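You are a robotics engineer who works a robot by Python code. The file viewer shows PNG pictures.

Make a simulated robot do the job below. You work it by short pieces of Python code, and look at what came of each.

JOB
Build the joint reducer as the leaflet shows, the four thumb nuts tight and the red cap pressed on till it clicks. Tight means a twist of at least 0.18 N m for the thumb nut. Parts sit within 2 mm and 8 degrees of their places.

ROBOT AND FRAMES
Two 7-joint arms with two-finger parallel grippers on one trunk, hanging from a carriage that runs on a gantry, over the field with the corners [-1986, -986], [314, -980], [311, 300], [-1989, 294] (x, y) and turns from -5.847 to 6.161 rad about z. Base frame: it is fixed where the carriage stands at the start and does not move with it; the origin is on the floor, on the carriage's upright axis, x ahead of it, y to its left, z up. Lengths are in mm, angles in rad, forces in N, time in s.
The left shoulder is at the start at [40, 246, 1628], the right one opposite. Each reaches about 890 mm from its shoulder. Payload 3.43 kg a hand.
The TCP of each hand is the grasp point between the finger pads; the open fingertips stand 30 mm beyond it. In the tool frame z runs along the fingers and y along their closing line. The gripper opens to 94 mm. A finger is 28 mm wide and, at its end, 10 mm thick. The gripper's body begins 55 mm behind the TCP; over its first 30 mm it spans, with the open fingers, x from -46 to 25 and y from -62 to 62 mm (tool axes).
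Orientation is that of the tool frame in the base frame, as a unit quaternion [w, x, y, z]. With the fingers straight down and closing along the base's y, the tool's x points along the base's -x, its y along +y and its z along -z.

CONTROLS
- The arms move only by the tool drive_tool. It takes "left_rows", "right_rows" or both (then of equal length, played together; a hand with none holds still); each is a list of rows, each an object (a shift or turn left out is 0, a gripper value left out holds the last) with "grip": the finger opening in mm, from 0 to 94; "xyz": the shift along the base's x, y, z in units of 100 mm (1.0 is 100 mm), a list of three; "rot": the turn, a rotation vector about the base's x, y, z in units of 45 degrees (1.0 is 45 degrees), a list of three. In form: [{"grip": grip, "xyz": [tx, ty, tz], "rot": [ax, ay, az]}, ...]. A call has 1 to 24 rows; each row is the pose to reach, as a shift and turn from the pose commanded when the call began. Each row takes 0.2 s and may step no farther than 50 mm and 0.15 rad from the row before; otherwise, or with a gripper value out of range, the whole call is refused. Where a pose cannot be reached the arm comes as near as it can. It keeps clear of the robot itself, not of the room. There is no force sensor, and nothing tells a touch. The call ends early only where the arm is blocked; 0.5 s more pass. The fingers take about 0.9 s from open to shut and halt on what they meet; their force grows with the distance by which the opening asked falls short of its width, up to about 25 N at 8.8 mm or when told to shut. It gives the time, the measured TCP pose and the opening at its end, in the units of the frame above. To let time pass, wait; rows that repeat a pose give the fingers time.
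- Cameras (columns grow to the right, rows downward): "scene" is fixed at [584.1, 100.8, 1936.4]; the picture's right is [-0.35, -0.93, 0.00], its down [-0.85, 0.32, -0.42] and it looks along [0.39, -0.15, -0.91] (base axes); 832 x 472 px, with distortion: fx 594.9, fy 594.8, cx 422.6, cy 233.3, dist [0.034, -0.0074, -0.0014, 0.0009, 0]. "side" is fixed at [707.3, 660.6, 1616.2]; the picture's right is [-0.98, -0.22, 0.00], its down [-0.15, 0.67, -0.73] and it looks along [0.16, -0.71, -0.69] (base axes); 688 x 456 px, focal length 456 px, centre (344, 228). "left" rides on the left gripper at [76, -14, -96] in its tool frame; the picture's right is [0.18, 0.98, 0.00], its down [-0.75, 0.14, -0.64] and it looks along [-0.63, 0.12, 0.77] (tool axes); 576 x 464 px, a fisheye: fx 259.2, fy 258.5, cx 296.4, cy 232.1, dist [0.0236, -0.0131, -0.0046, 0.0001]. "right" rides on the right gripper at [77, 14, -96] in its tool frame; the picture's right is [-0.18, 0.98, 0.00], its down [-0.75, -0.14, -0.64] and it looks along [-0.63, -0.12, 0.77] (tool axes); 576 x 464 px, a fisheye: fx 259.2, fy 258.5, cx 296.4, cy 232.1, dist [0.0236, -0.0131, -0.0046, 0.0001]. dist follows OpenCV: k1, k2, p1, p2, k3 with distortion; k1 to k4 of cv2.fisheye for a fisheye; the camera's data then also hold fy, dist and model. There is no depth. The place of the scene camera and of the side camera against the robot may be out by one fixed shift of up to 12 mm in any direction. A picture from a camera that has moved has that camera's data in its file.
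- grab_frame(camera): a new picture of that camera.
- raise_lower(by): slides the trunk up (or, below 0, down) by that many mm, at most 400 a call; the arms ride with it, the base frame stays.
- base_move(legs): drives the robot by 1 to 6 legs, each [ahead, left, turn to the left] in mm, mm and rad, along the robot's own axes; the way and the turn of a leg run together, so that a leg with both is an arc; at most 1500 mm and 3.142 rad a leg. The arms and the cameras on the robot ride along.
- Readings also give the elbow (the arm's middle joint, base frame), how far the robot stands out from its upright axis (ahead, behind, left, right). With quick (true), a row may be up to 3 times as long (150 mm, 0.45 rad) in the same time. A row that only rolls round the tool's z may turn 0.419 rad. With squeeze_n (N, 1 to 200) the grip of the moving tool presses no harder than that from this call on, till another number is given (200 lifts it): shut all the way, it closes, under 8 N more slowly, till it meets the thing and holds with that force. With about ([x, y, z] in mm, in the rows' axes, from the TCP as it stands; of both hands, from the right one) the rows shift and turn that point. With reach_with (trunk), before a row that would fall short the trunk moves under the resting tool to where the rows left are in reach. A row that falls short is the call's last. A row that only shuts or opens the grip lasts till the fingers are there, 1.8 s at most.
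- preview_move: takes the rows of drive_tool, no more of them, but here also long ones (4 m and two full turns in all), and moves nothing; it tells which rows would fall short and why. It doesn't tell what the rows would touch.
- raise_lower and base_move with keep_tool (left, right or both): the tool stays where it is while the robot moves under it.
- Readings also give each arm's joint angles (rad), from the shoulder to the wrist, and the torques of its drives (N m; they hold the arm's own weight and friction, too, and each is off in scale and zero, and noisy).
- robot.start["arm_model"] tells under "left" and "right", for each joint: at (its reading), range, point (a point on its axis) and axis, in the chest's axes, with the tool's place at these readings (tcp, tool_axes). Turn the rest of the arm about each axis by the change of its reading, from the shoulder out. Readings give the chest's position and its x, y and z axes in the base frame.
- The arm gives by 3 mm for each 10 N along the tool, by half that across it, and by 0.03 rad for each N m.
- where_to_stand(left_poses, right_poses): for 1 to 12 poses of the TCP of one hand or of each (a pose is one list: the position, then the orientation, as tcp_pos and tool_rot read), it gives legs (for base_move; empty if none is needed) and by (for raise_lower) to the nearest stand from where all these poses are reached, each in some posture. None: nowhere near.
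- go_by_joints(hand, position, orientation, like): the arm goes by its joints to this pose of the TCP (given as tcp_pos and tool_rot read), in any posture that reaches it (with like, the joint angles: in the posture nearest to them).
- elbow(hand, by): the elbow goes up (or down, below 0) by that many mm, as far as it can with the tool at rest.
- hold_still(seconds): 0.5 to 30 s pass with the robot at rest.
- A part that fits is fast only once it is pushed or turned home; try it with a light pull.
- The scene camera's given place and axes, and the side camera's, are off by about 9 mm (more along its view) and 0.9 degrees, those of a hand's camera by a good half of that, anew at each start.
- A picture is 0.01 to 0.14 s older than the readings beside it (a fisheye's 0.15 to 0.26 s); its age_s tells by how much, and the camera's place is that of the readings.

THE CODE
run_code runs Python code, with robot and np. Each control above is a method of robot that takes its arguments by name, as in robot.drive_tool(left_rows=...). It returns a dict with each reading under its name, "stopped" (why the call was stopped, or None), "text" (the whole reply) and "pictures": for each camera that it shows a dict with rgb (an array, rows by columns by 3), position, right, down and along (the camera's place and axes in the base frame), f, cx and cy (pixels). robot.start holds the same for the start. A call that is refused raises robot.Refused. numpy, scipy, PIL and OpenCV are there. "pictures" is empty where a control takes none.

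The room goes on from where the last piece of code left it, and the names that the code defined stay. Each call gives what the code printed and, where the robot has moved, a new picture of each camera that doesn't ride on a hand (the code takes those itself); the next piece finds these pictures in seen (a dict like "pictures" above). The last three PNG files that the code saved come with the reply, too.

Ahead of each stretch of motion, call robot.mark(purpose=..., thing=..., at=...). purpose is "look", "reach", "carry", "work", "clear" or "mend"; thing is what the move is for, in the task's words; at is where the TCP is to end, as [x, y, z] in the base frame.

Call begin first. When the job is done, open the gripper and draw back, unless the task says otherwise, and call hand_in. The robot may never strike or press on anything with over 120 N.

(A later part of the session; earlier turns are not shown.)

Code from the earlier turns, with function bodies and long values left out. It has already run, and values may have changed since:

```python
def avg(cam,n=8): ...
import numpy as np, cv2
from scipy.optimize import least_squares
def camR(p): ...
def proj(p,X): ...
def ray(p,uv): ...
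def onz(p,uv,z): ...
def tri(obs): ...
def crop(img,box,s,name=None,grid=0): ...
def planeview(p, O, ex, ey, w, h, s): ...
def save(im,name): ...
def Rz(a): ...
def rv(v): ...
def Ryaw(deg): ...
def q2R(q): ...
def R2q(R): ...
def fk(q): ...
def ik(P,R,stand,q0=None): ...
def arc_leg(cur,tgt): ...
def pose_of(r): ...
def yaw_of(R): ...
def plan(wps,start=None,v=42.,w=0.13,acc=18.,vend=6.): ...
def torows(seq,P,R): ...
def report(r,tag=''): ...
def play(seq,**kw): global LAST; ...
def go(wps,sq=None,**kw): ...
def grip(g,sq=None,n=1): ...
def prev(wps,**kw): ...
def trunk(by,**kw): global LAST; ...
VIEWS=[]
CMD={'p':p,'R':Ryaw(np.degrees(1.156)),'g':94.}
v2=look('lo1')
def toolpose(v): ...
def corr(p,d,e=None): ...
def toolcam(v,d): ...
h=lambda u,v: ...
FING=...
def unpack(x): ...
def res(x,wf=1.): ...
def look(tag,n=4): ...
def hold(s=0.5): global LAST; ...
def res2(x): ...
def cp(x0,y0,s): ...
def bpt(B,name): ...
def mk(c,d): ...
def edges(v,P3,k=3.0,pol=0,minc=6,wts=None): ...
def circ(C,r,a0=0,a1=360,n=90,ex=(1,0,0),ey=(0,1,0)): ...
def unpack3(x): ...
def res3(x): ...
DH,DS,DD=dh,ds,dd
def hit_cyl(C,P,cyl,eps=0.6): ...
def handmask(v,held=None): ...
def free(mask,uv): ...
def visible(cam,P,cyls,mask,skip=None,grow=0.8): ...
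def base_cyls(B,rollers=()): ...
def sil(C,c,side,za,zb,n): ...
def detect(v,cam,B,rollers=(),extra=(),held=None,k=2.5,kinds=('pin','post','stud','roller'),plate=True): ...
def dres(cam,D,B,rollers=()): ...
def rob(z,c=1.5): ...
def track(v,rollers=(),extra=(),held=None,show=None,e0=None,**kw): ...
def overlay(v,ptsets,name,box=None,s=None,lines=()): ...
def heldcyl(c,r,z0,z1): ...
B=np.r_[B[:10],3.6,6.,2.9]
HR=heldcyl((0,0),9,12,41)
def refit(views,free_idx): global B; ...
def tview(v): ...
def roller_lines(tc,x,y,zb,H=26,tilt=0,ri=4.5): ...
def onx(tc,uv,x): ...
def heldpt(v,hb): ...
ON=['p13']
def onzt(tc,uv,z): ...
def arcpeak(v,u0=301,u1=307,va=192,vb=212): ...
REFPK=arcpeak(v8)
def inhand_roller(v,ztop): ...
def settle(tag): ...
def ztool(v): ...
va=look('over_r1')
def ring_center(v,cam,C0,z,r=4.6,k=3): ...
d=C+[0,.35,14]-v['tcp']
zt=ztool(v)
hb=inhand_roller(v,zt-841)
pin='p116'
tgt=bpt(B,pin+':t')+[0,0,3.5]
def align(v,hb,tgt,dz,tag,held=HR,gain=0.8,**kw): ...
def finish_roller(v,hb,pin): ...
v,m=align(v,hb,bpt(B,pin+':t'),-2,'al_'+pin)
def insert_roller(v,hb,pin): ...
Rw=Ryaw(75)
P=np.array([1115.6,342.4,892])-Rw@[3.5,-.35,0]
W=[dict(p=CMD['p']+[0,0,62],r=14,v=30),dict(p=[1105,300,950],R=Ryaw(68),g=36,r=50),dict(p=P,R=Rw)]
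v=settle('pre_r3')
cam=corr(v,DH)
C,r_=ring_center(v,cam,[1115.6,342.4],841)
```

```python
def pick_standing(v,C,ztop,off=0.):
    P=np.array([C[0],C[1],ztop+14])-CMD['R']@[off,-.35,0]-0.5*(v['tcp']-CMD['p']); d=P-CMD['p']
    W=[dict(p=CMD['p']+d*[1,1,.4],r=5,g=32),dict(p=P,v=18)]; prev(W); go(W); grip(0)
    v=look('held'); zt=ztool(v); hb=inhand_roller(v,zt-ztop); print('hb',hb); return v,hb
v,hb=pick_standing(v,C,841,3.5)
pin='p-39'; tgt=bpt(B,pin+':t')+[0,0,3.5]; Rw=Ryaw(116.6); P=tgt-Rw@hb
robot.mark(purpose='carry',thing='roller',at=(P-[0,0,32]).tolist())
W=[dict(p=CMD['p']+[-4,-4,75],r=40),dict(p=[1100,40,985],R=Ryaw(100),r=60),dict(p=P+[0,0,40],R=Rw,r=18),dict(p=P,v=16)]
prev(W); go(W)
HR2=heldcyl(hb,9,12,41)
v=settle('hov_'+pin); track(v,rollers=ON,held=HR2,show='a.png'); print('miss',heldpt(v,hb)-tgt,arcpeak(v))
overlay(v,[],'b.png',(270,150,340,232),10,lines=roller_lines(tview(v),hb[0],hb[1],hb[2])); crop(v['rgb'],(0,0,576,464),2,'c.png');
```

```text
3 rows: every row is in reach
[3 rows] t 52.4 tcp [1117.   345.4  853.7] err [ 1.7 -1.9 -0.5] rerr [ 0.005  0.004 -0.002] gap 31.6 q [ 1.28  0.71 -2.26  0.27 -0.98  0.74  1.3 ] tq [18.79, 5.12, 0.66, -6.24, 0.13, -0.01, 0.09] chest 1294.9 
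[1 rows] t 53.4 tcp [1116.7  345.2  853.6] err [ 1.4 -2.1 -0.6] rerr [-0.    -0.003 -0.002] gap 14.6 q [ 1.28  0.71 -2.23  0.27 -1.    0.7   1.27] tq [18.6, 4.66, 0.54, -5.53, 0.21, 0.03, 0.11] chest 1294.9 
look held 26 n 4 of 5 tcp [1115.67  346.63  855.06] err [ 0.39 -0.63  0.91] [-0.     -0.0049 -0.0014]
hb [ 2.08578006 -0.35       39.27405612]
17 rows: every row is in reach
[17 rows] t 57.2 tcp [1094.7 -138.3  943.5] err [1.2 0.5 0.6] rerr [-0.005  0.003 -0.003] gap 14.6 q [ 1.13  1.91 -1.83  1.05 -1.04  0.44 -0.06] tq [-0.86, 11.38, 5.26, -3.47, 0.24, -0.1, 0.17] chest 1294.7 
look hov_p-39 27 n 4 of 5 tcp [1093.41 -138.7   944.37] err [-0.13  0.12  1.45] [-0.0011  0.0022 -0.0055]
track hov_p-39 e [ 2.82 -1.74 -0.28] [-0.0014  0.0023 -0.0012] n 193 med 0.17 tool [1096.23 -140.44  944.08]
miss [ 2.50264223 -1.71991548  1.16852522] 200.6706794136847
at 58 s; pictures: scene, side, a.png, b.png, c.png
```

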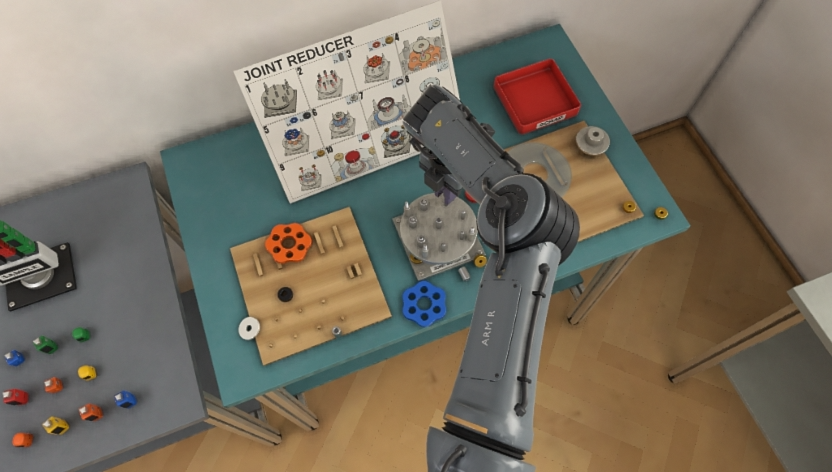

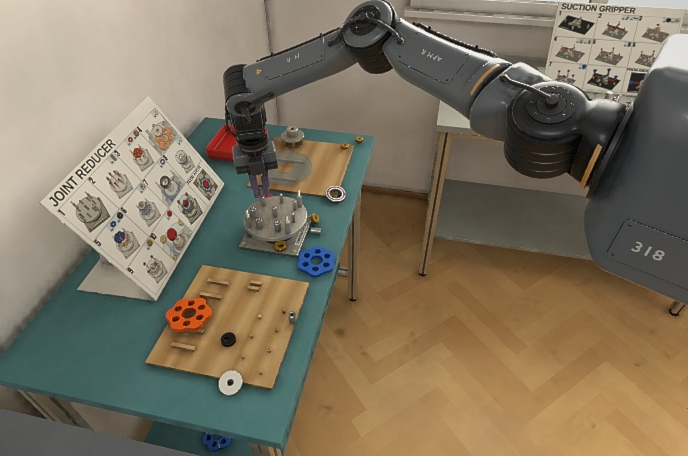

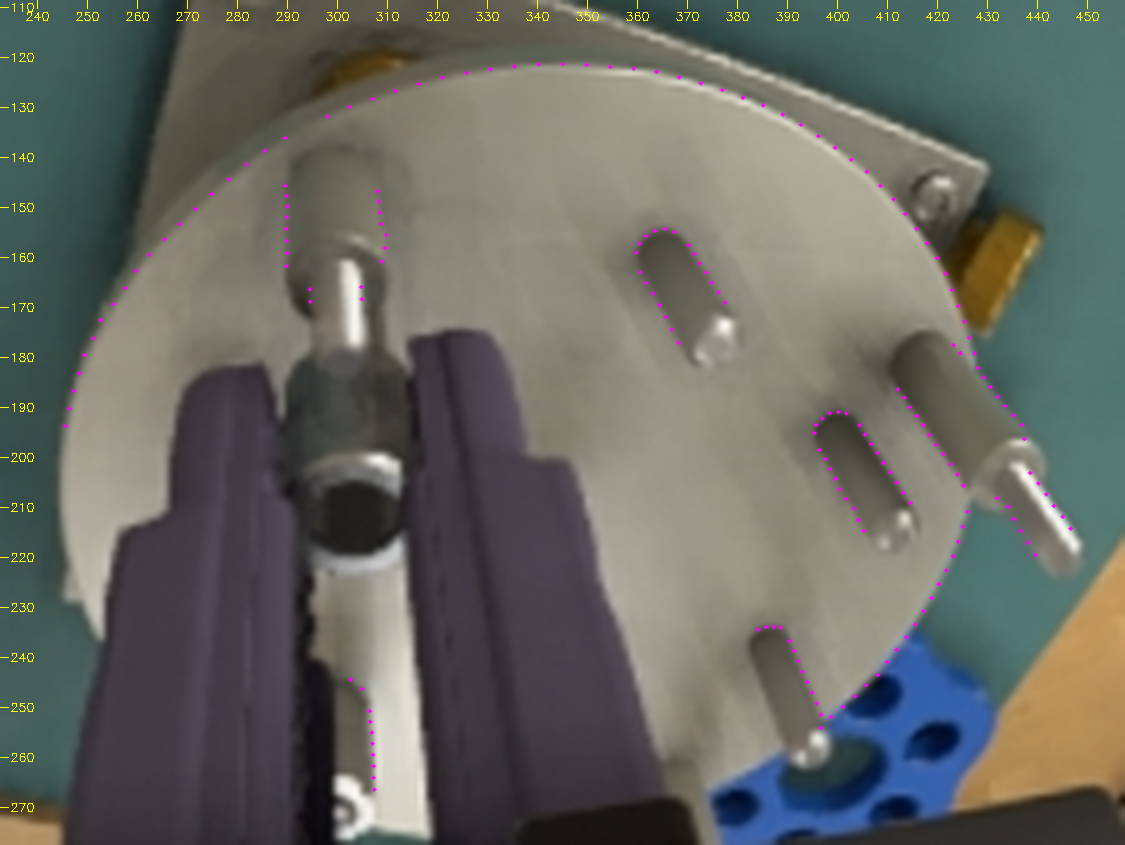

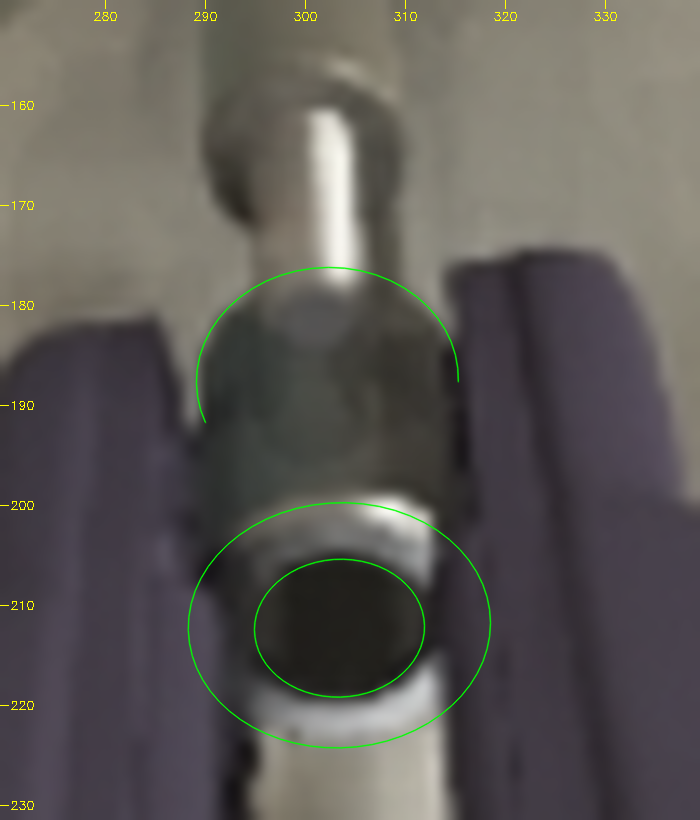

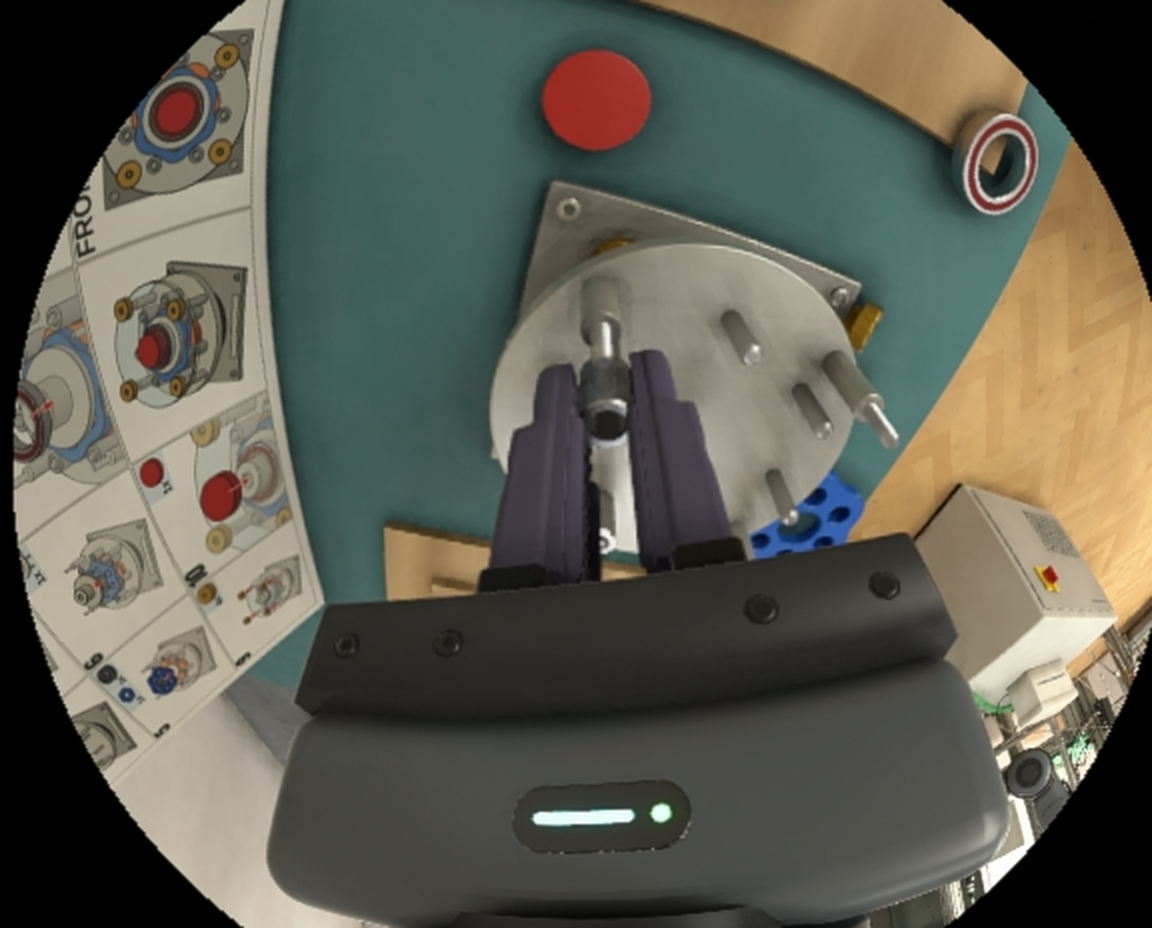

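```python
def global_refit(views,free_idx=(0,1,2,3,6,8)):
    global B,DH
    free_idx=list(free_idx); nb=len(free_idx); nv=len(views)
    def vres(v,dh,b,e):
        t,R=toolpose(v); o=[e/[.9,.9,.9,.002,.002,.002]]
        if 'cmd' in v: o.append((t+e[:3]-v['cmd'][0])/1.5)
        o.append(rob(dres(corr(v,dh,e),v['D'],b,v['rollers'])/.3)*.4); return np.concatenate(o)
    def gres(dh,b): return np.r_[(dh-DH0)/[2,2,1.2,.003,.003,.003],(b-B)[free_idx]/3,(proj(toolcam(v2,dh),[a for a,b_ in FING])-[b_ for a,b_ in FING]).ravel()/1.5]
    def f(x):
        b=B.copy(); b[free_idx]=x[6:6+nb]; return np.concatenate([gres(x[:6],b)]+[vres(v,x[:6],b,e) for v,e in zip(views,x[6+nb:].reshape(-1,6))])
    x0=np.r_[DH,B[free_idx],np.concatenate([v['e'] for v in views])]
    from scipy.sparse import lil_matrix
    L=[len(gres(DH,B))]+[len(vres(v,DH,B,v['e'])) for v in views]; o=np.cumsum(L); Sp=lil_matrix((o[-1],len(x0))); Sp[:,:6+nb]=1
    for i in range(nv): Sp[o[i]:o[i+1],6+nb+6*i:12+nb+6*i]=1
    from scipy.optimize._numdiff import approx_derivative,group_columns
    g=group_columns(Sp); J=lambda x:approx_derivative(f,x,method='2-point',abs_step=1e-5,sparsity=(Sp,g)).toarray()
    s=least_squares(f,x0,jac=J,x_scale='jac',max_nfev=25); b=B.copy(); b[free_idx]=s.x[6:6+nb]
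    print('dh',s.x[:6].round(4),'b',b.round(3),'sig',np.sqrt(np.diag(np.linalg.inv(s.jac.T@s.jac)))[:6+nb].round(4))
    E_=s.x[6+nb:].reshape(-1,6)
    for v,e in zip(views,E_): print('  ',v['tag'],e[:3].round(2),e[3:].round(4),'vs cmd',(toolpose(v)[0]+e[:3]-v['cmd'][0]).round(2) if 'cmd' in v else '')
    return s.x[:6],b,E_
DH0=DH.copy()
TV=[w for w in VIEWS if 'D' in w and w['tag'] not in('hov_p13','in_p13','seat_p13')]
track(va,rollers=('p13','p64')); TV.append(va)
dh,b,E_=global_refit(TV,(0,1,2,3))
print((proj(toolcam(v2,dh),[a for a,b_ in FING])-[b_ for a,b_ in FING]).round(1).tolist())
def conv(p,d0,d1):
    a=toolcam(v2,d0); b_=toolcam(v2,d1); return b_['position']+camR(b_).T@(camR(a)@(np.array(p)-a['position']))
print(conv([0.1,-.35,13.7],DH,dh),conv([0.1,-.35,39.7],DH,dh))
```

```text
track over_r1 e [-1.04  0.04  0.27] [-0.0003  0.0015 -0.0004] n 139 med 0.15 tool [1192.77    6.08  989.59]
dh [-4.8273 -1.7064 -5.3547  0.0006  0.0026  0.0071] b [1052.722 -107.857    0.001  873.092   78.      52.      28.      69.      33.      52.       3.95     6.       3.   ] sig [0.3779 0.3764 0.6641 0.0009 0.0016 0.0018 0.3989 0.3451 0.0023 0.6928]
   way1 [-0.58  1.03  0.31] [-0.0005  0.      0.0016] vs cmd [-2.21  1.38  0.73]
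   hover1 [-0.39 -0.03 -0.43] [ 0.0005  0.     -0.0011] vs cmd [-0.08 -0.21  1.19]
   rel_p13 [-0.37 -0.79 -0.06] [ 0.0006  0.0008 -0.001 ] vs cmd [ 1.    0.58 -0.1 ]
   pre_r2 [ 0.79  0.87 -1.46] [-0.0001  0.0001 -0.0013] vs cmd [ 1.25  0.53 -0.27]
   held_r2 [-0.03 -0.88  0.08] [ 0.0001 -0.0005 -0.0023] vs cmd [ 0.83 -0.71 -0.78]
   hov_p64 [-0.58  0.95  1.29] [-0.0006  0.0002  0.0011] vs cmd [ 1.14 -1.65 -0.51]
   al_p64 [-0.4   0.05  0.14] [-0.0004 -0.0002  0.0009] vs cmd [ 1.48 -0.79  0.15]
   rel_p64 [-0.54  1.29 -0.81] [0.0003 0.001  0.0005] vs cmd [-0.54  0.82 -0.28]
   hov_p116 [ 0.79 -0.93  0.1 ] [-0.0007 -0.0009  0.0004] vs cmd [ 0.92 -1.06  0.29]
   al_p116 [ 0.64 -0.07  0.48] [-0.0009 -0.0006  0.001 ] vs cmd [ 1.17 -1.12  0.35]
   rel_p116 [-0.96  0.19 -0.64] [0.0001 0.0002 0.0002] vs cmd [-0.49 -1.71 -0.49]
   hov_p-39 [ 1.02 -0.63 -0.14] [-0.0003  0.0014 -0.0006] vs cmd [ 0.89 -0.51  1.32]
   over_r1 [-1.13  0.15  0.01] [-0.0003  0.0009 -0.0006] vs cmd [-0.12  0.99  1.34]
[[0.6, -0.4], [-1.5, 0.6], [0.5, 0.1], [-0.3, -0.0], [0.9, 1.4], [-0.5, 1.1], [1.3, 0.7]]
[ 0.94787273 -0.32263334 12.76361934] [ 1.01358871 -0.29871156 38.76352528]
at 58 s; pictures: none, as the robot has not moved
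```

```python
hb=conv(hb,DH,dh); DH=dh; B=b; B[2]=0.001
for w,e in zip(TV,E_): w['e']=e
def inhand_roller(v,ztop):
    tc=toolcam(v,DH); pk=arcpeak(v); ref=proj(tc,[0.95+8,-0.32,12.76])[1]
    xs=np.linspace(-8,8,161); vs=proj(tc,np.stack([xs+8,0*xs-.32,0*xs+ztop],1))[:,1]
    x=np.interp(-(ref+pk-REFPK),-vs,xs); return np.array([x,-0.32,ztop+26])
track(v,rollers=ON,held=HR2); print(hb,heldpt(v,hb)-bpt(B,pin+':t'))
v,m=align(v,hb,bpt(B,pin+':t'),-2.5,'al_'+pin,held=HR2)
if np.hypot(*m[:2])<1.1: v=finish_roller(v,hb,pin)
```

```text
track hov_p-39 e [ 1.11 -0.66 -0.15] [-0.0002  0.0024 -0.0007] n 195 med 0.18 tool [1094.52 -139.36  944.21]
[ 2.99828304 -0.29577545 38.33256076] [ 2.52775704 -1.73434111  4.78603463]
[1 rows] t 58.4 tcp [1091.2 -137.6  940.3] err [-0.3 -0.2 -0.1] rerr [-0.006  0.001 -0.003] gap 14.6 q [ 1.14  1.91 -1.83  1.06 -1.03  0.43 -0.05] tq [-0.99, 10.49, 5.11, -4.18, 0.29, 0.11, 0.1] chest 1294.7 
look al_p-39 28 n 4 of 5 tcp [1093.57 -135.98  941.02] err [2.05 1.46 0.61] [-0.0005  0.0028 -0.0044]
track al_p-39 e [-0.2  -1.76  0.2 ] [-0.0006  0.0027 -0.001 ] n 200 med 0.17 tool [1093.37 -137.74  941.22]
miss [ 1.34 -0.1   1.79]
at 59 s; pictures: scene, side
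```

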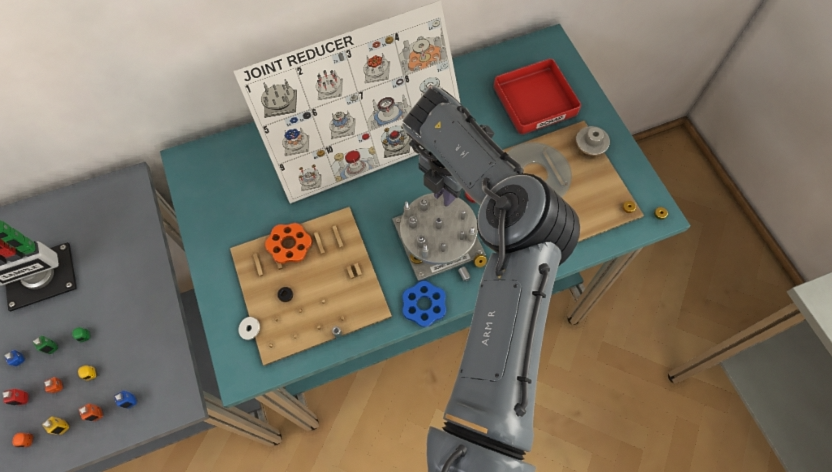

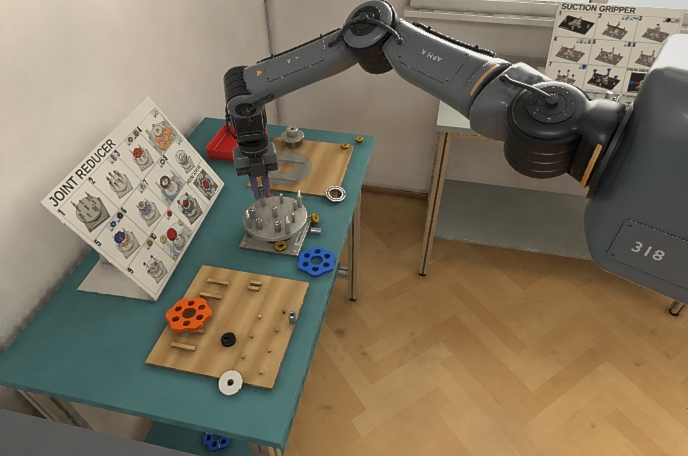

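```python
v=finish_roller(v,hb,pin)
```

```text
[4 rows] t 60.0 tcp [1089.4 -137.   911.6] err [-1.6  0.4  0.4] rerr [-0.002  0.004 -0.003] gap 14.6 q [ 1.18  1.86 -1.96  1.04 -0.93  0.46  0.  ] tq [-1.68, 11.22, 4.5, -5.64, 0.81, -0.87, 0.09] chest 1294.7 
[1 rows] t 61.2 tcp [1090.9 -136.5  910.8] err [-0.1  0.9 -0.4] rerr [-0.004  0.005 -0.003] gap 22.7 q [ 1.18  1.86 -1.96  1.03 -0.93  0.47  0.  ] tq [-0.9, 9.42, 4.38, -4.28, 0.29, 0.08, 0.11] chest 1294.7 
look rel_p-39 29 n 4 of 5 tcp [1092.76 -138.55  911.13] err [ 1.78 -1.15 -0.09] [-0.0013  0.006  -0.0044]
track rel_p-39 e [0.74 0.73 0.78] [ 0.0009  0.0021 -0.0013] n 177 med 0.17 tool [1093.5  -137.82  911.91]
miss [ 1.37108299 -0.16077971  0.47721299]
at 61 s; pictures: scene, side, b.png
```

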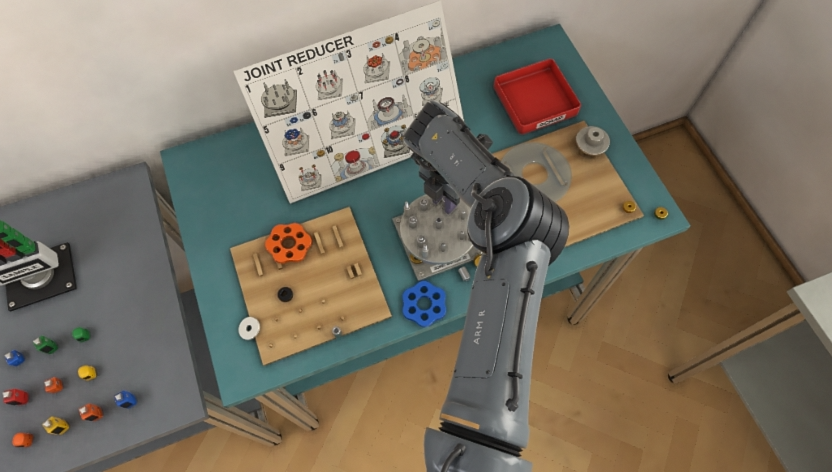

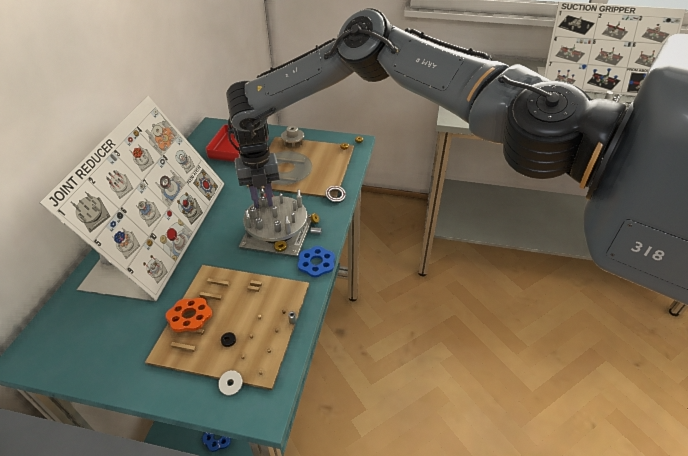

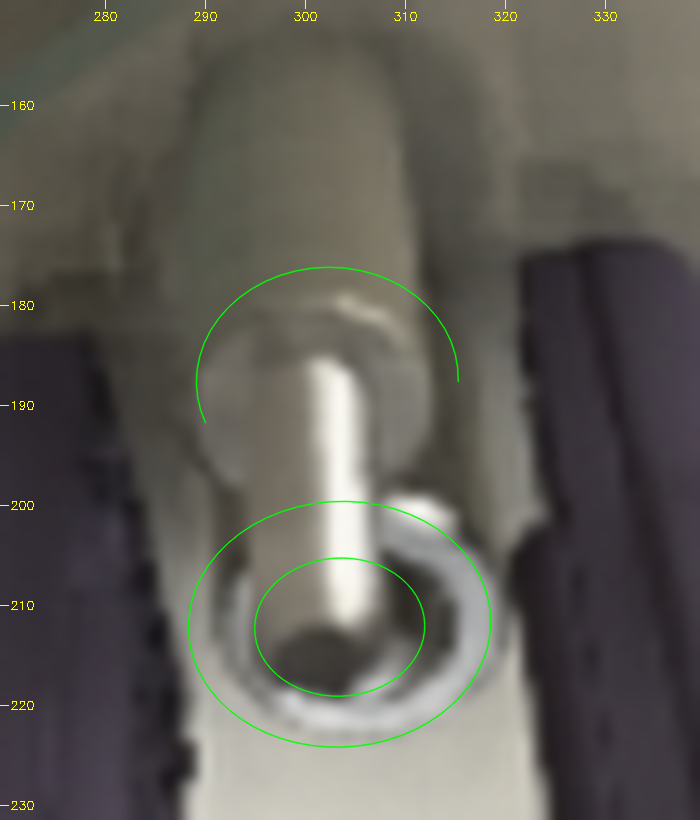

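```python
robot.mark(purpose='reach',thing='roller',at=[934,154,864])
Rw=Ryaw(64); P=np.array([932.3,150.6,900])-Rw@[3.5,-.32,0]
W=[dict(p=CMD['p']+[0,0,66],r=14,v=30),dict(p=[955,110,968],R=Ryaw(70),g=34,r=45),dict(p=P,R=Rw)]
prev(W); go(W)
v=settle('pre_r5'); crop(v['rgb'],(0,0,576,464),2,'a.png')
cam=corr(v,DH); C,r_=ring_center(v,cam,[932.3,150.6],850); print(C,r_)
```

```text
13 rows: every row is in reach
[13 rows] t 64.1 tcp [934.5 154.8 900.1] err [1.  0.9 0.1] rerr [-0.001  0.002  0.   ] gap 33.8 q [ 1.16  1.76 -1.65  1.91 -1.08 -0.08  1.74] tq [4.53, 8.12, 7.57, 1.02, 0.12, -0.01, 0.12] chest 1292.1 
look pre_r5 30 n 4 of 5 tcp [934.69 154.92 900.66] err [1.15 1.03 0.66] [ 0.0028  0.0025 -0.0041]
[932.27524281 152.4766813  850.        ] 4.401938590446124
at 65 s; pictures: scene, side, a.png
```

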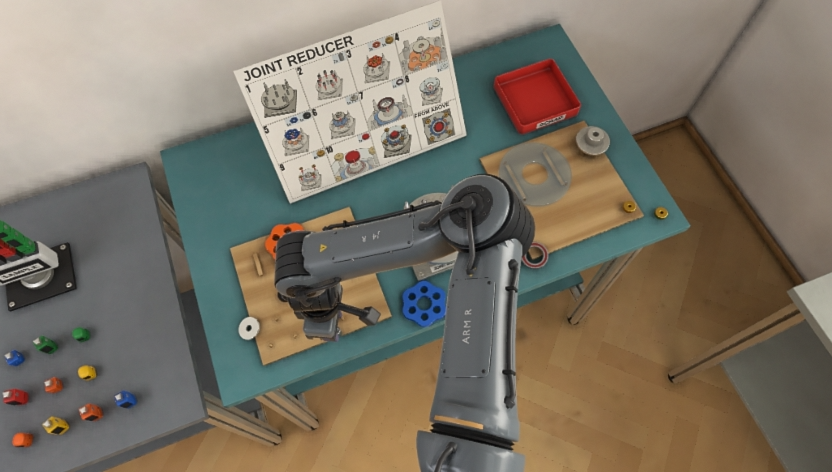

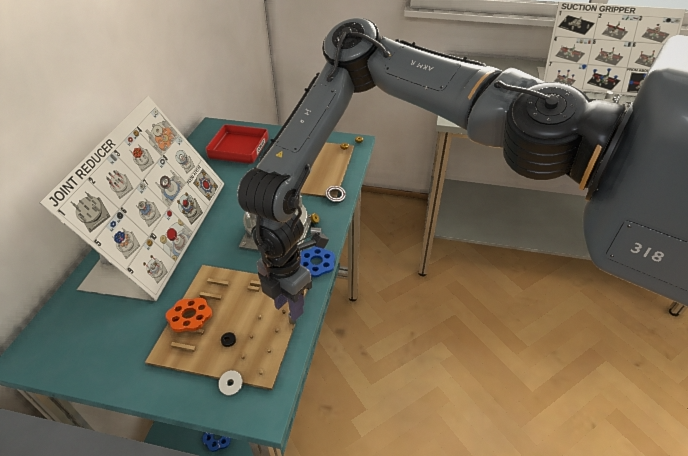

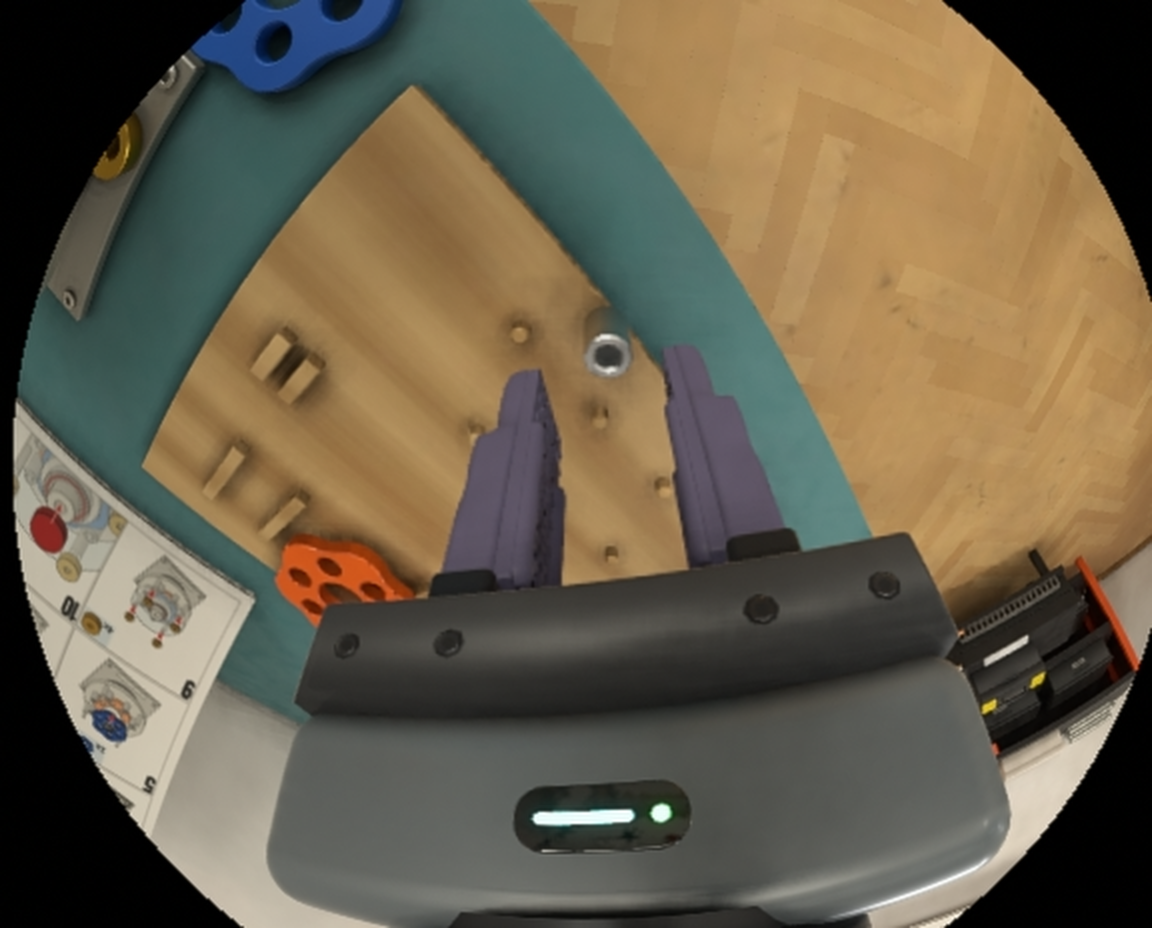

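```python
v,hb=pick_standing(v,C,850,3.5)
def carry_roller(pin,yaw,hb,via):
    tgt=bpt(B,pin+':t')+[0,0,3.5]; Rw=Ryaw(yaw); P=tgt-Rw@hb
    robot.mark(purpose='carry',thing='roller',at=(P-[0,0,32]).tolist())
    W=via+[dict(p=P+[0,0,40],R=Rw,r=18),dict(p=P,v=16)]
    prev(W); go(W); H=heldcyl(hb,9,12,41)
    v=settle('hov_'+pin); track(v,rollers=ON,held=H,show='a.png'); m=heldpt(v,hb)-tgt; print('miss',m,arcpeak(v)); return v,m,H
pin='p-141'
v,m,H=carry_roller(pin,63.6,hb,[dict(p=CMD['p']+[2,-4,70],r=35),dict(p=[975,20,985],r=50)])
overlay(v,[],'b.png',(270,150,340,232),10,lines=roller_lines(tview(v),hb[0],hb[1],hb[2])); crop(v['rgb'],(0,0,576,464),2,'c.png');
```

```text
3 rows: every row is in reach
[3 rows] t 65.9 tcp [934.2 153.8 865.6] err [ 1.3 -1.5  1.9] rerr [-0.003 -0.002  0.   ] gap 32.3 q [ 1.1   1.7  -1.71  1.86 -0.98 -0.1   1.73] tq [4.04, 8.03, 5.44, 0.27, 0.26, -0.07, 0.07] chest 1292.1 
[1 rows] t 66.9 tcp [935.6 153.9 866.6] err [ 2.7 -1.4  2.9] rerr [-0.    -0.007  0.002] gap 14.8 q [ 1.1   1.71 -1.71  1.86 -0.97 -0.1   1.72] tq [3.53, 6.95, 5.21, 2.07, 0.34, 0.47, 0.13] chest 1291.7 
look held 31 n 4 of 5 tcp [936.68 154.47 865.52] err [ 3.76 -0.79  1.85] [ 0.0017 -0.0088 -0.0025]
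hb [ 2.18476482 -0.32       41.2610069 ]
13 rows: every row is in reach
[13 rows] t 70.0 tcp [1013.7 -138.9  945.9] err [ 0.9 -0.7  0. ] rerr [-0.002 -0.001 -0.002] gap 14.8 q [ 1.23  2.17 -1.84  1.48 -1.04  0.24  0.96] tq [-4.41, 8.02, 7.37, -2.2, 0.2, -0.04, 0.04] chest 1295.8 
look hov_p-141 32 n 4 of 5 tcp [1012.46 -139.01  946.67] err [-0.32 -0.79  0.82] [-0.0015 -0.0014 -0.0036]
track hov_p-141 e [ 1.03 -0.23  0.63] [ 0.0003  0.0005 -0.0008] n 133 med 0.19 tool [1013.49 -139.23  947.3 ]
miss [ 0.7397284  -1.06215225  1.44895613] 198.58758190991648
at 70 s; pictures: scene, side, a.png, b.png, c.png
```

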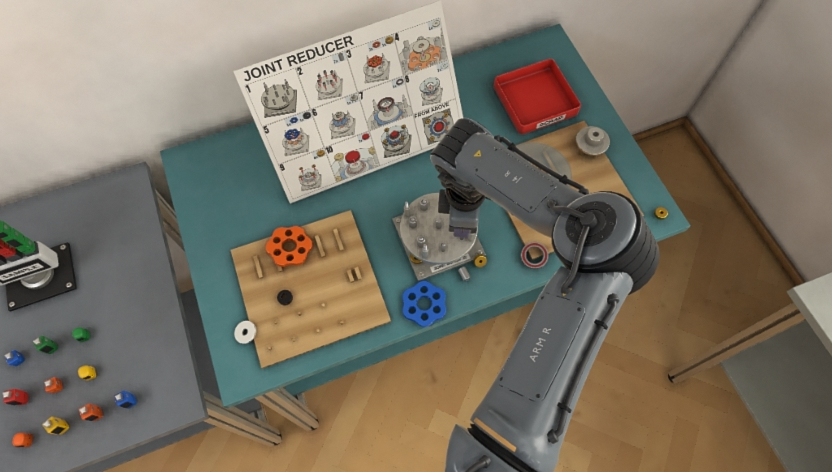

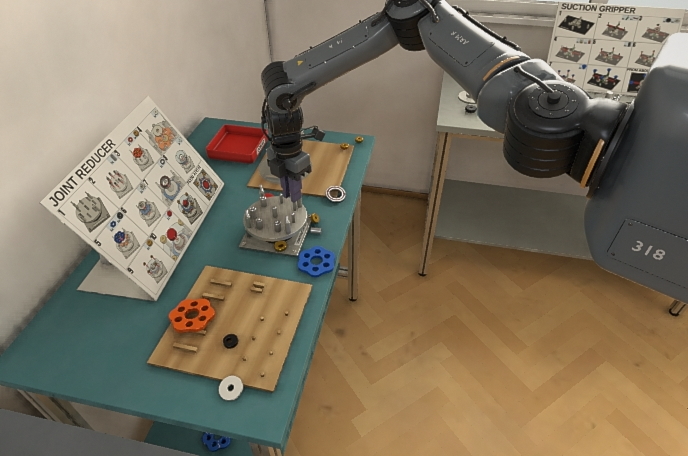

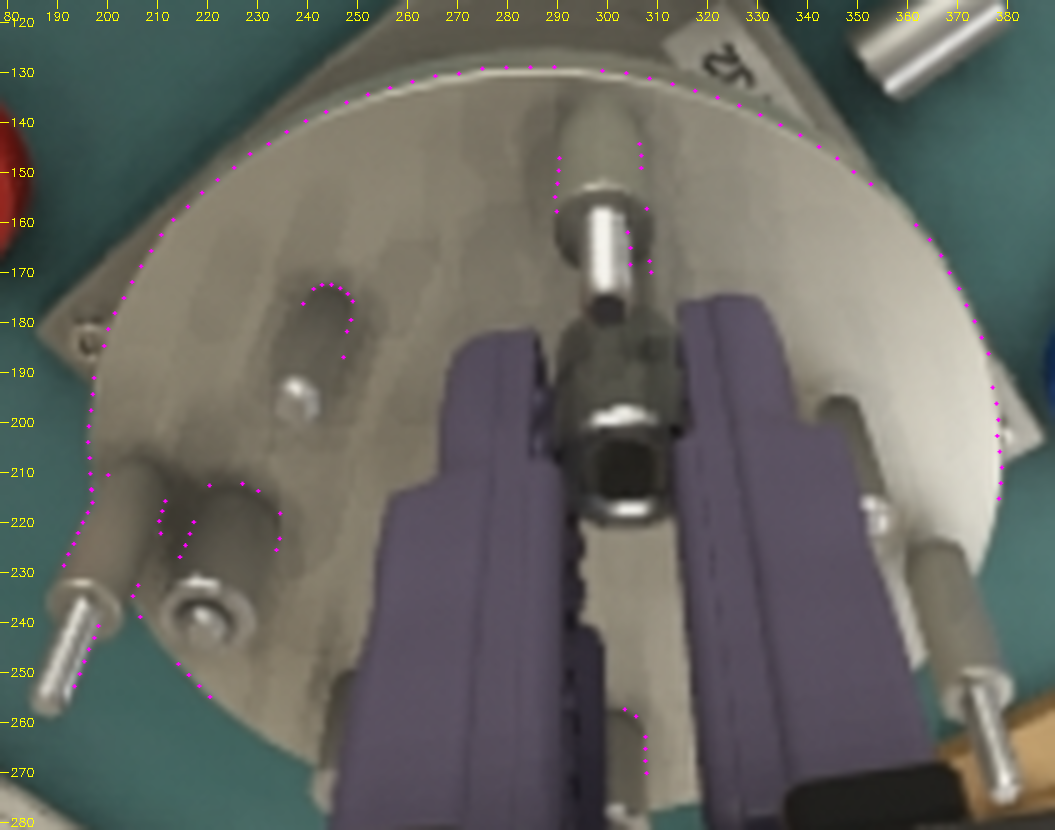

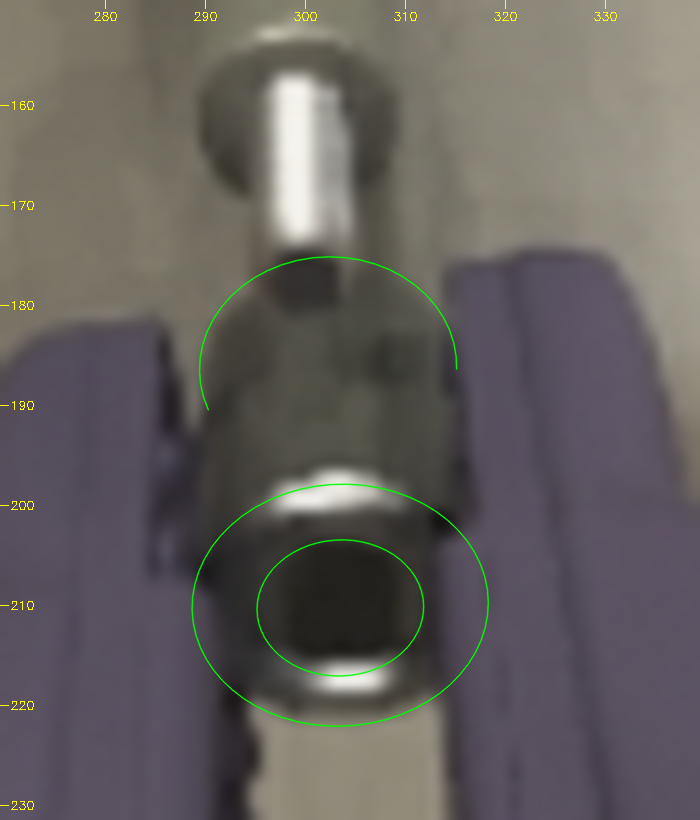

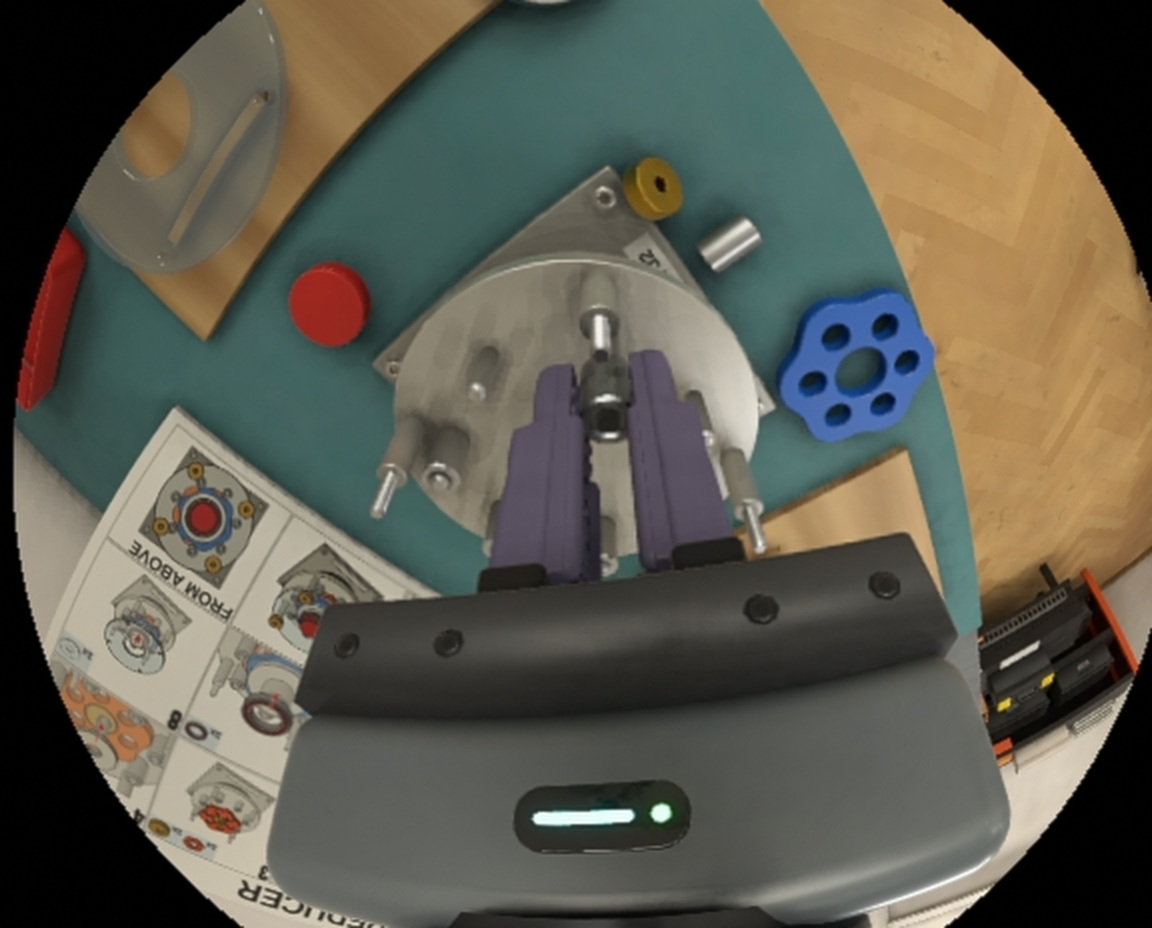

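```python
a=crop(VIEWS[30]['rgb'],(220,120,380,280),4,grid=10); b=crop(VIEWS[31]['rgb'],(220,120,380,280),4,grid=10); save(np.hstack([a,b]),'a.png')
c30=corr(VIEWS[30],DH)
for z in (830,834): print(onz(c30,h(519,334),z), VIEWS[31]['toolR'].T@(onz(c30,h(519,334),z)-[934,154,865]))
```

```text
[957.85084387 134.64084211 830.        ] [  7.05672402 -29.68836639  35.17731221]
[956.24581262 133.48703176 834.        ] [  8.77819591 -28.78487834  31.16138797]
at 70 s; pictures: a.png
```

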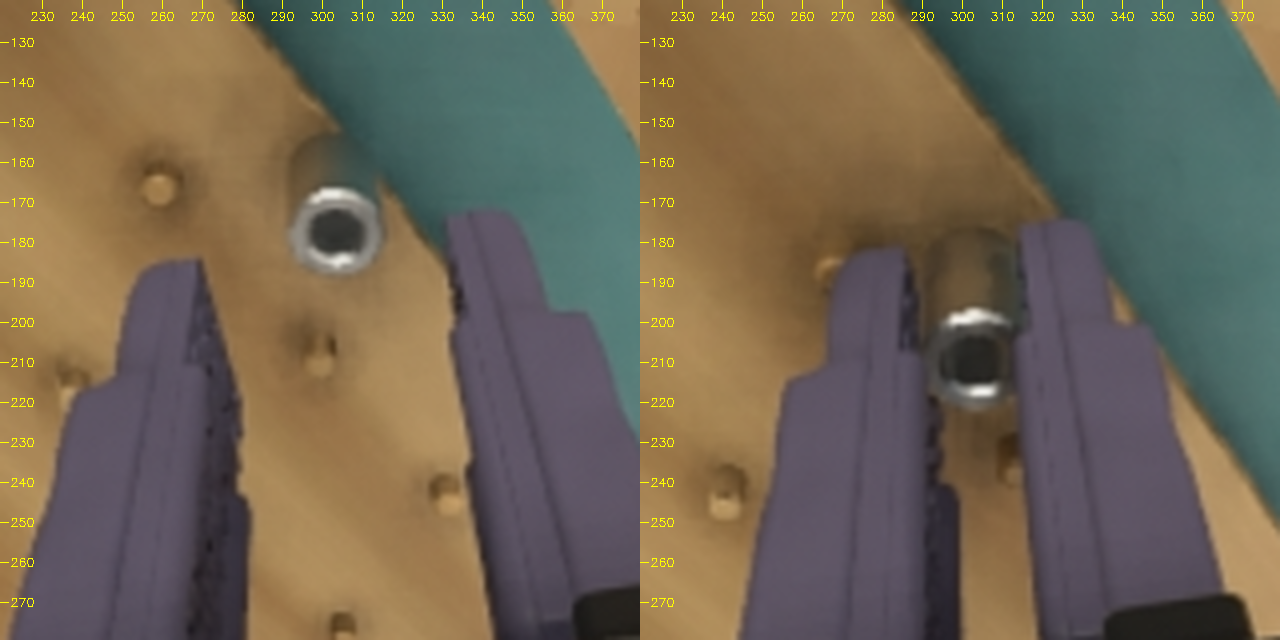

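```python
v,m=align(v,hb,bpt(B,pin+':t'),-3,'al_'+pin,held=H)
if np.hypot(*m[:2])<1.1: v=finish_roller(v,hb,pin)
```

```text
[1 rows] t 70.9 tcp [1013.3 -139.3  942.4] err [ 1.1 -1.9 -0.5] rerr [-0.002 -0.001 -0.002] gap 14.8 q [ 1.23  2.17 -1.85  1.47 -1.03  0.24  0.96] tq [-4.02, 7.49, 7.2, -1.97, 0.23, -0.08, 0.16] chest 1295.8 
look al_p-141 33 n 4 of 5 tcp [1013.06 -138.19  943.58] err [ 0.87 -0.82  0.73] [-0.0016 -0.0018 -0.0029]
track al_p-141 e [ 0.45 -0.97  0.39] [-0.0001  0.001  -0.0003] n 134 med 0.2 tool [1013.52 -139.16  943.97]
miss [ 0.76 -1.01  1.62]
at 71 s; pictures: scene, side
```

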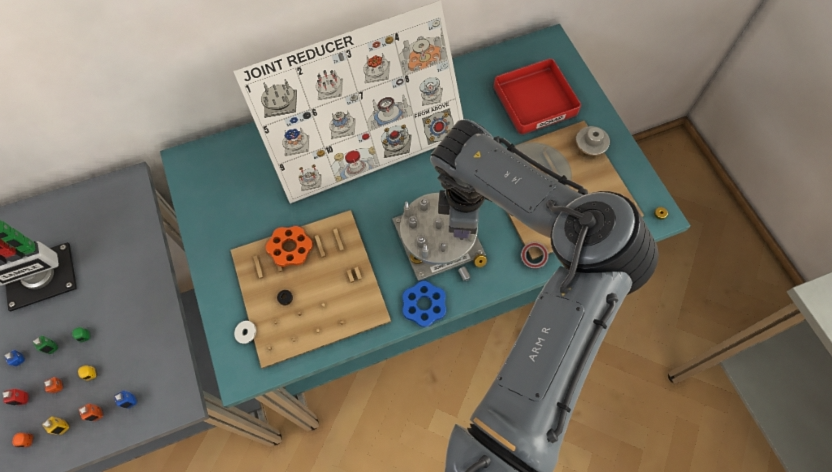

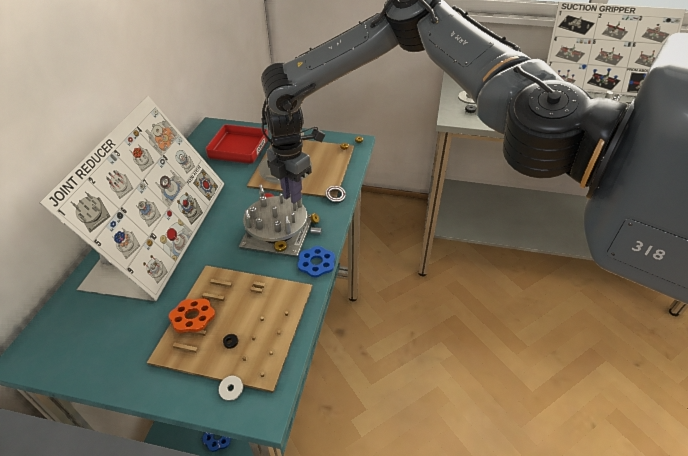

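```python
v=finish_roller(v,hb,pin)
crop(v['rgb'],(0,0,576,464),2,'c.png');
```

```text
[4 rows] t 72.6 tcp [1012.6 -137.5  914.5] err [ 0.7 -0.5  0.7] rerr [-0.002 -0.001 -0.002] gap 14.8 q [ 1.26  2.13 -1.94  1.44 -0.96  0.23  0.97] tq [-4.05, 6.86, 6.14, -2.19, 0.09, -0.06, 0.14] chest 1295.8 
[1 rows] t 73.5 tcp [1012.2 -136.9  914. ] err [0.3 0.1 0.2] rerr [-0.002 -0.001 -0.002] gap 22.8 q [ 1.26  2.13 -1.94  1.44 -0.96  0.23  0.97] tq [-4.63, 6.63, 6.42, -1.67, 0.18, 0.01, 0.13] chest 1295.8 
look rel_p-141 34 n 4 of 5 tcp [1011.75 -137.53  915.76] err [-0.14 -0.56  1.93] [-0.0004 -0.0018 -0.0042]
track rel_p-141 e [ 0.64 -1.7  -0.21] [-0.0019 -0.0004 -0.0011] n 137 med 0.22 tool [1012.39 -139.22  915.55]
miss [-0.31405922 -1.0966704   1.20292627]
at 74 s; pictures: scene, side, b.png, c.png
```

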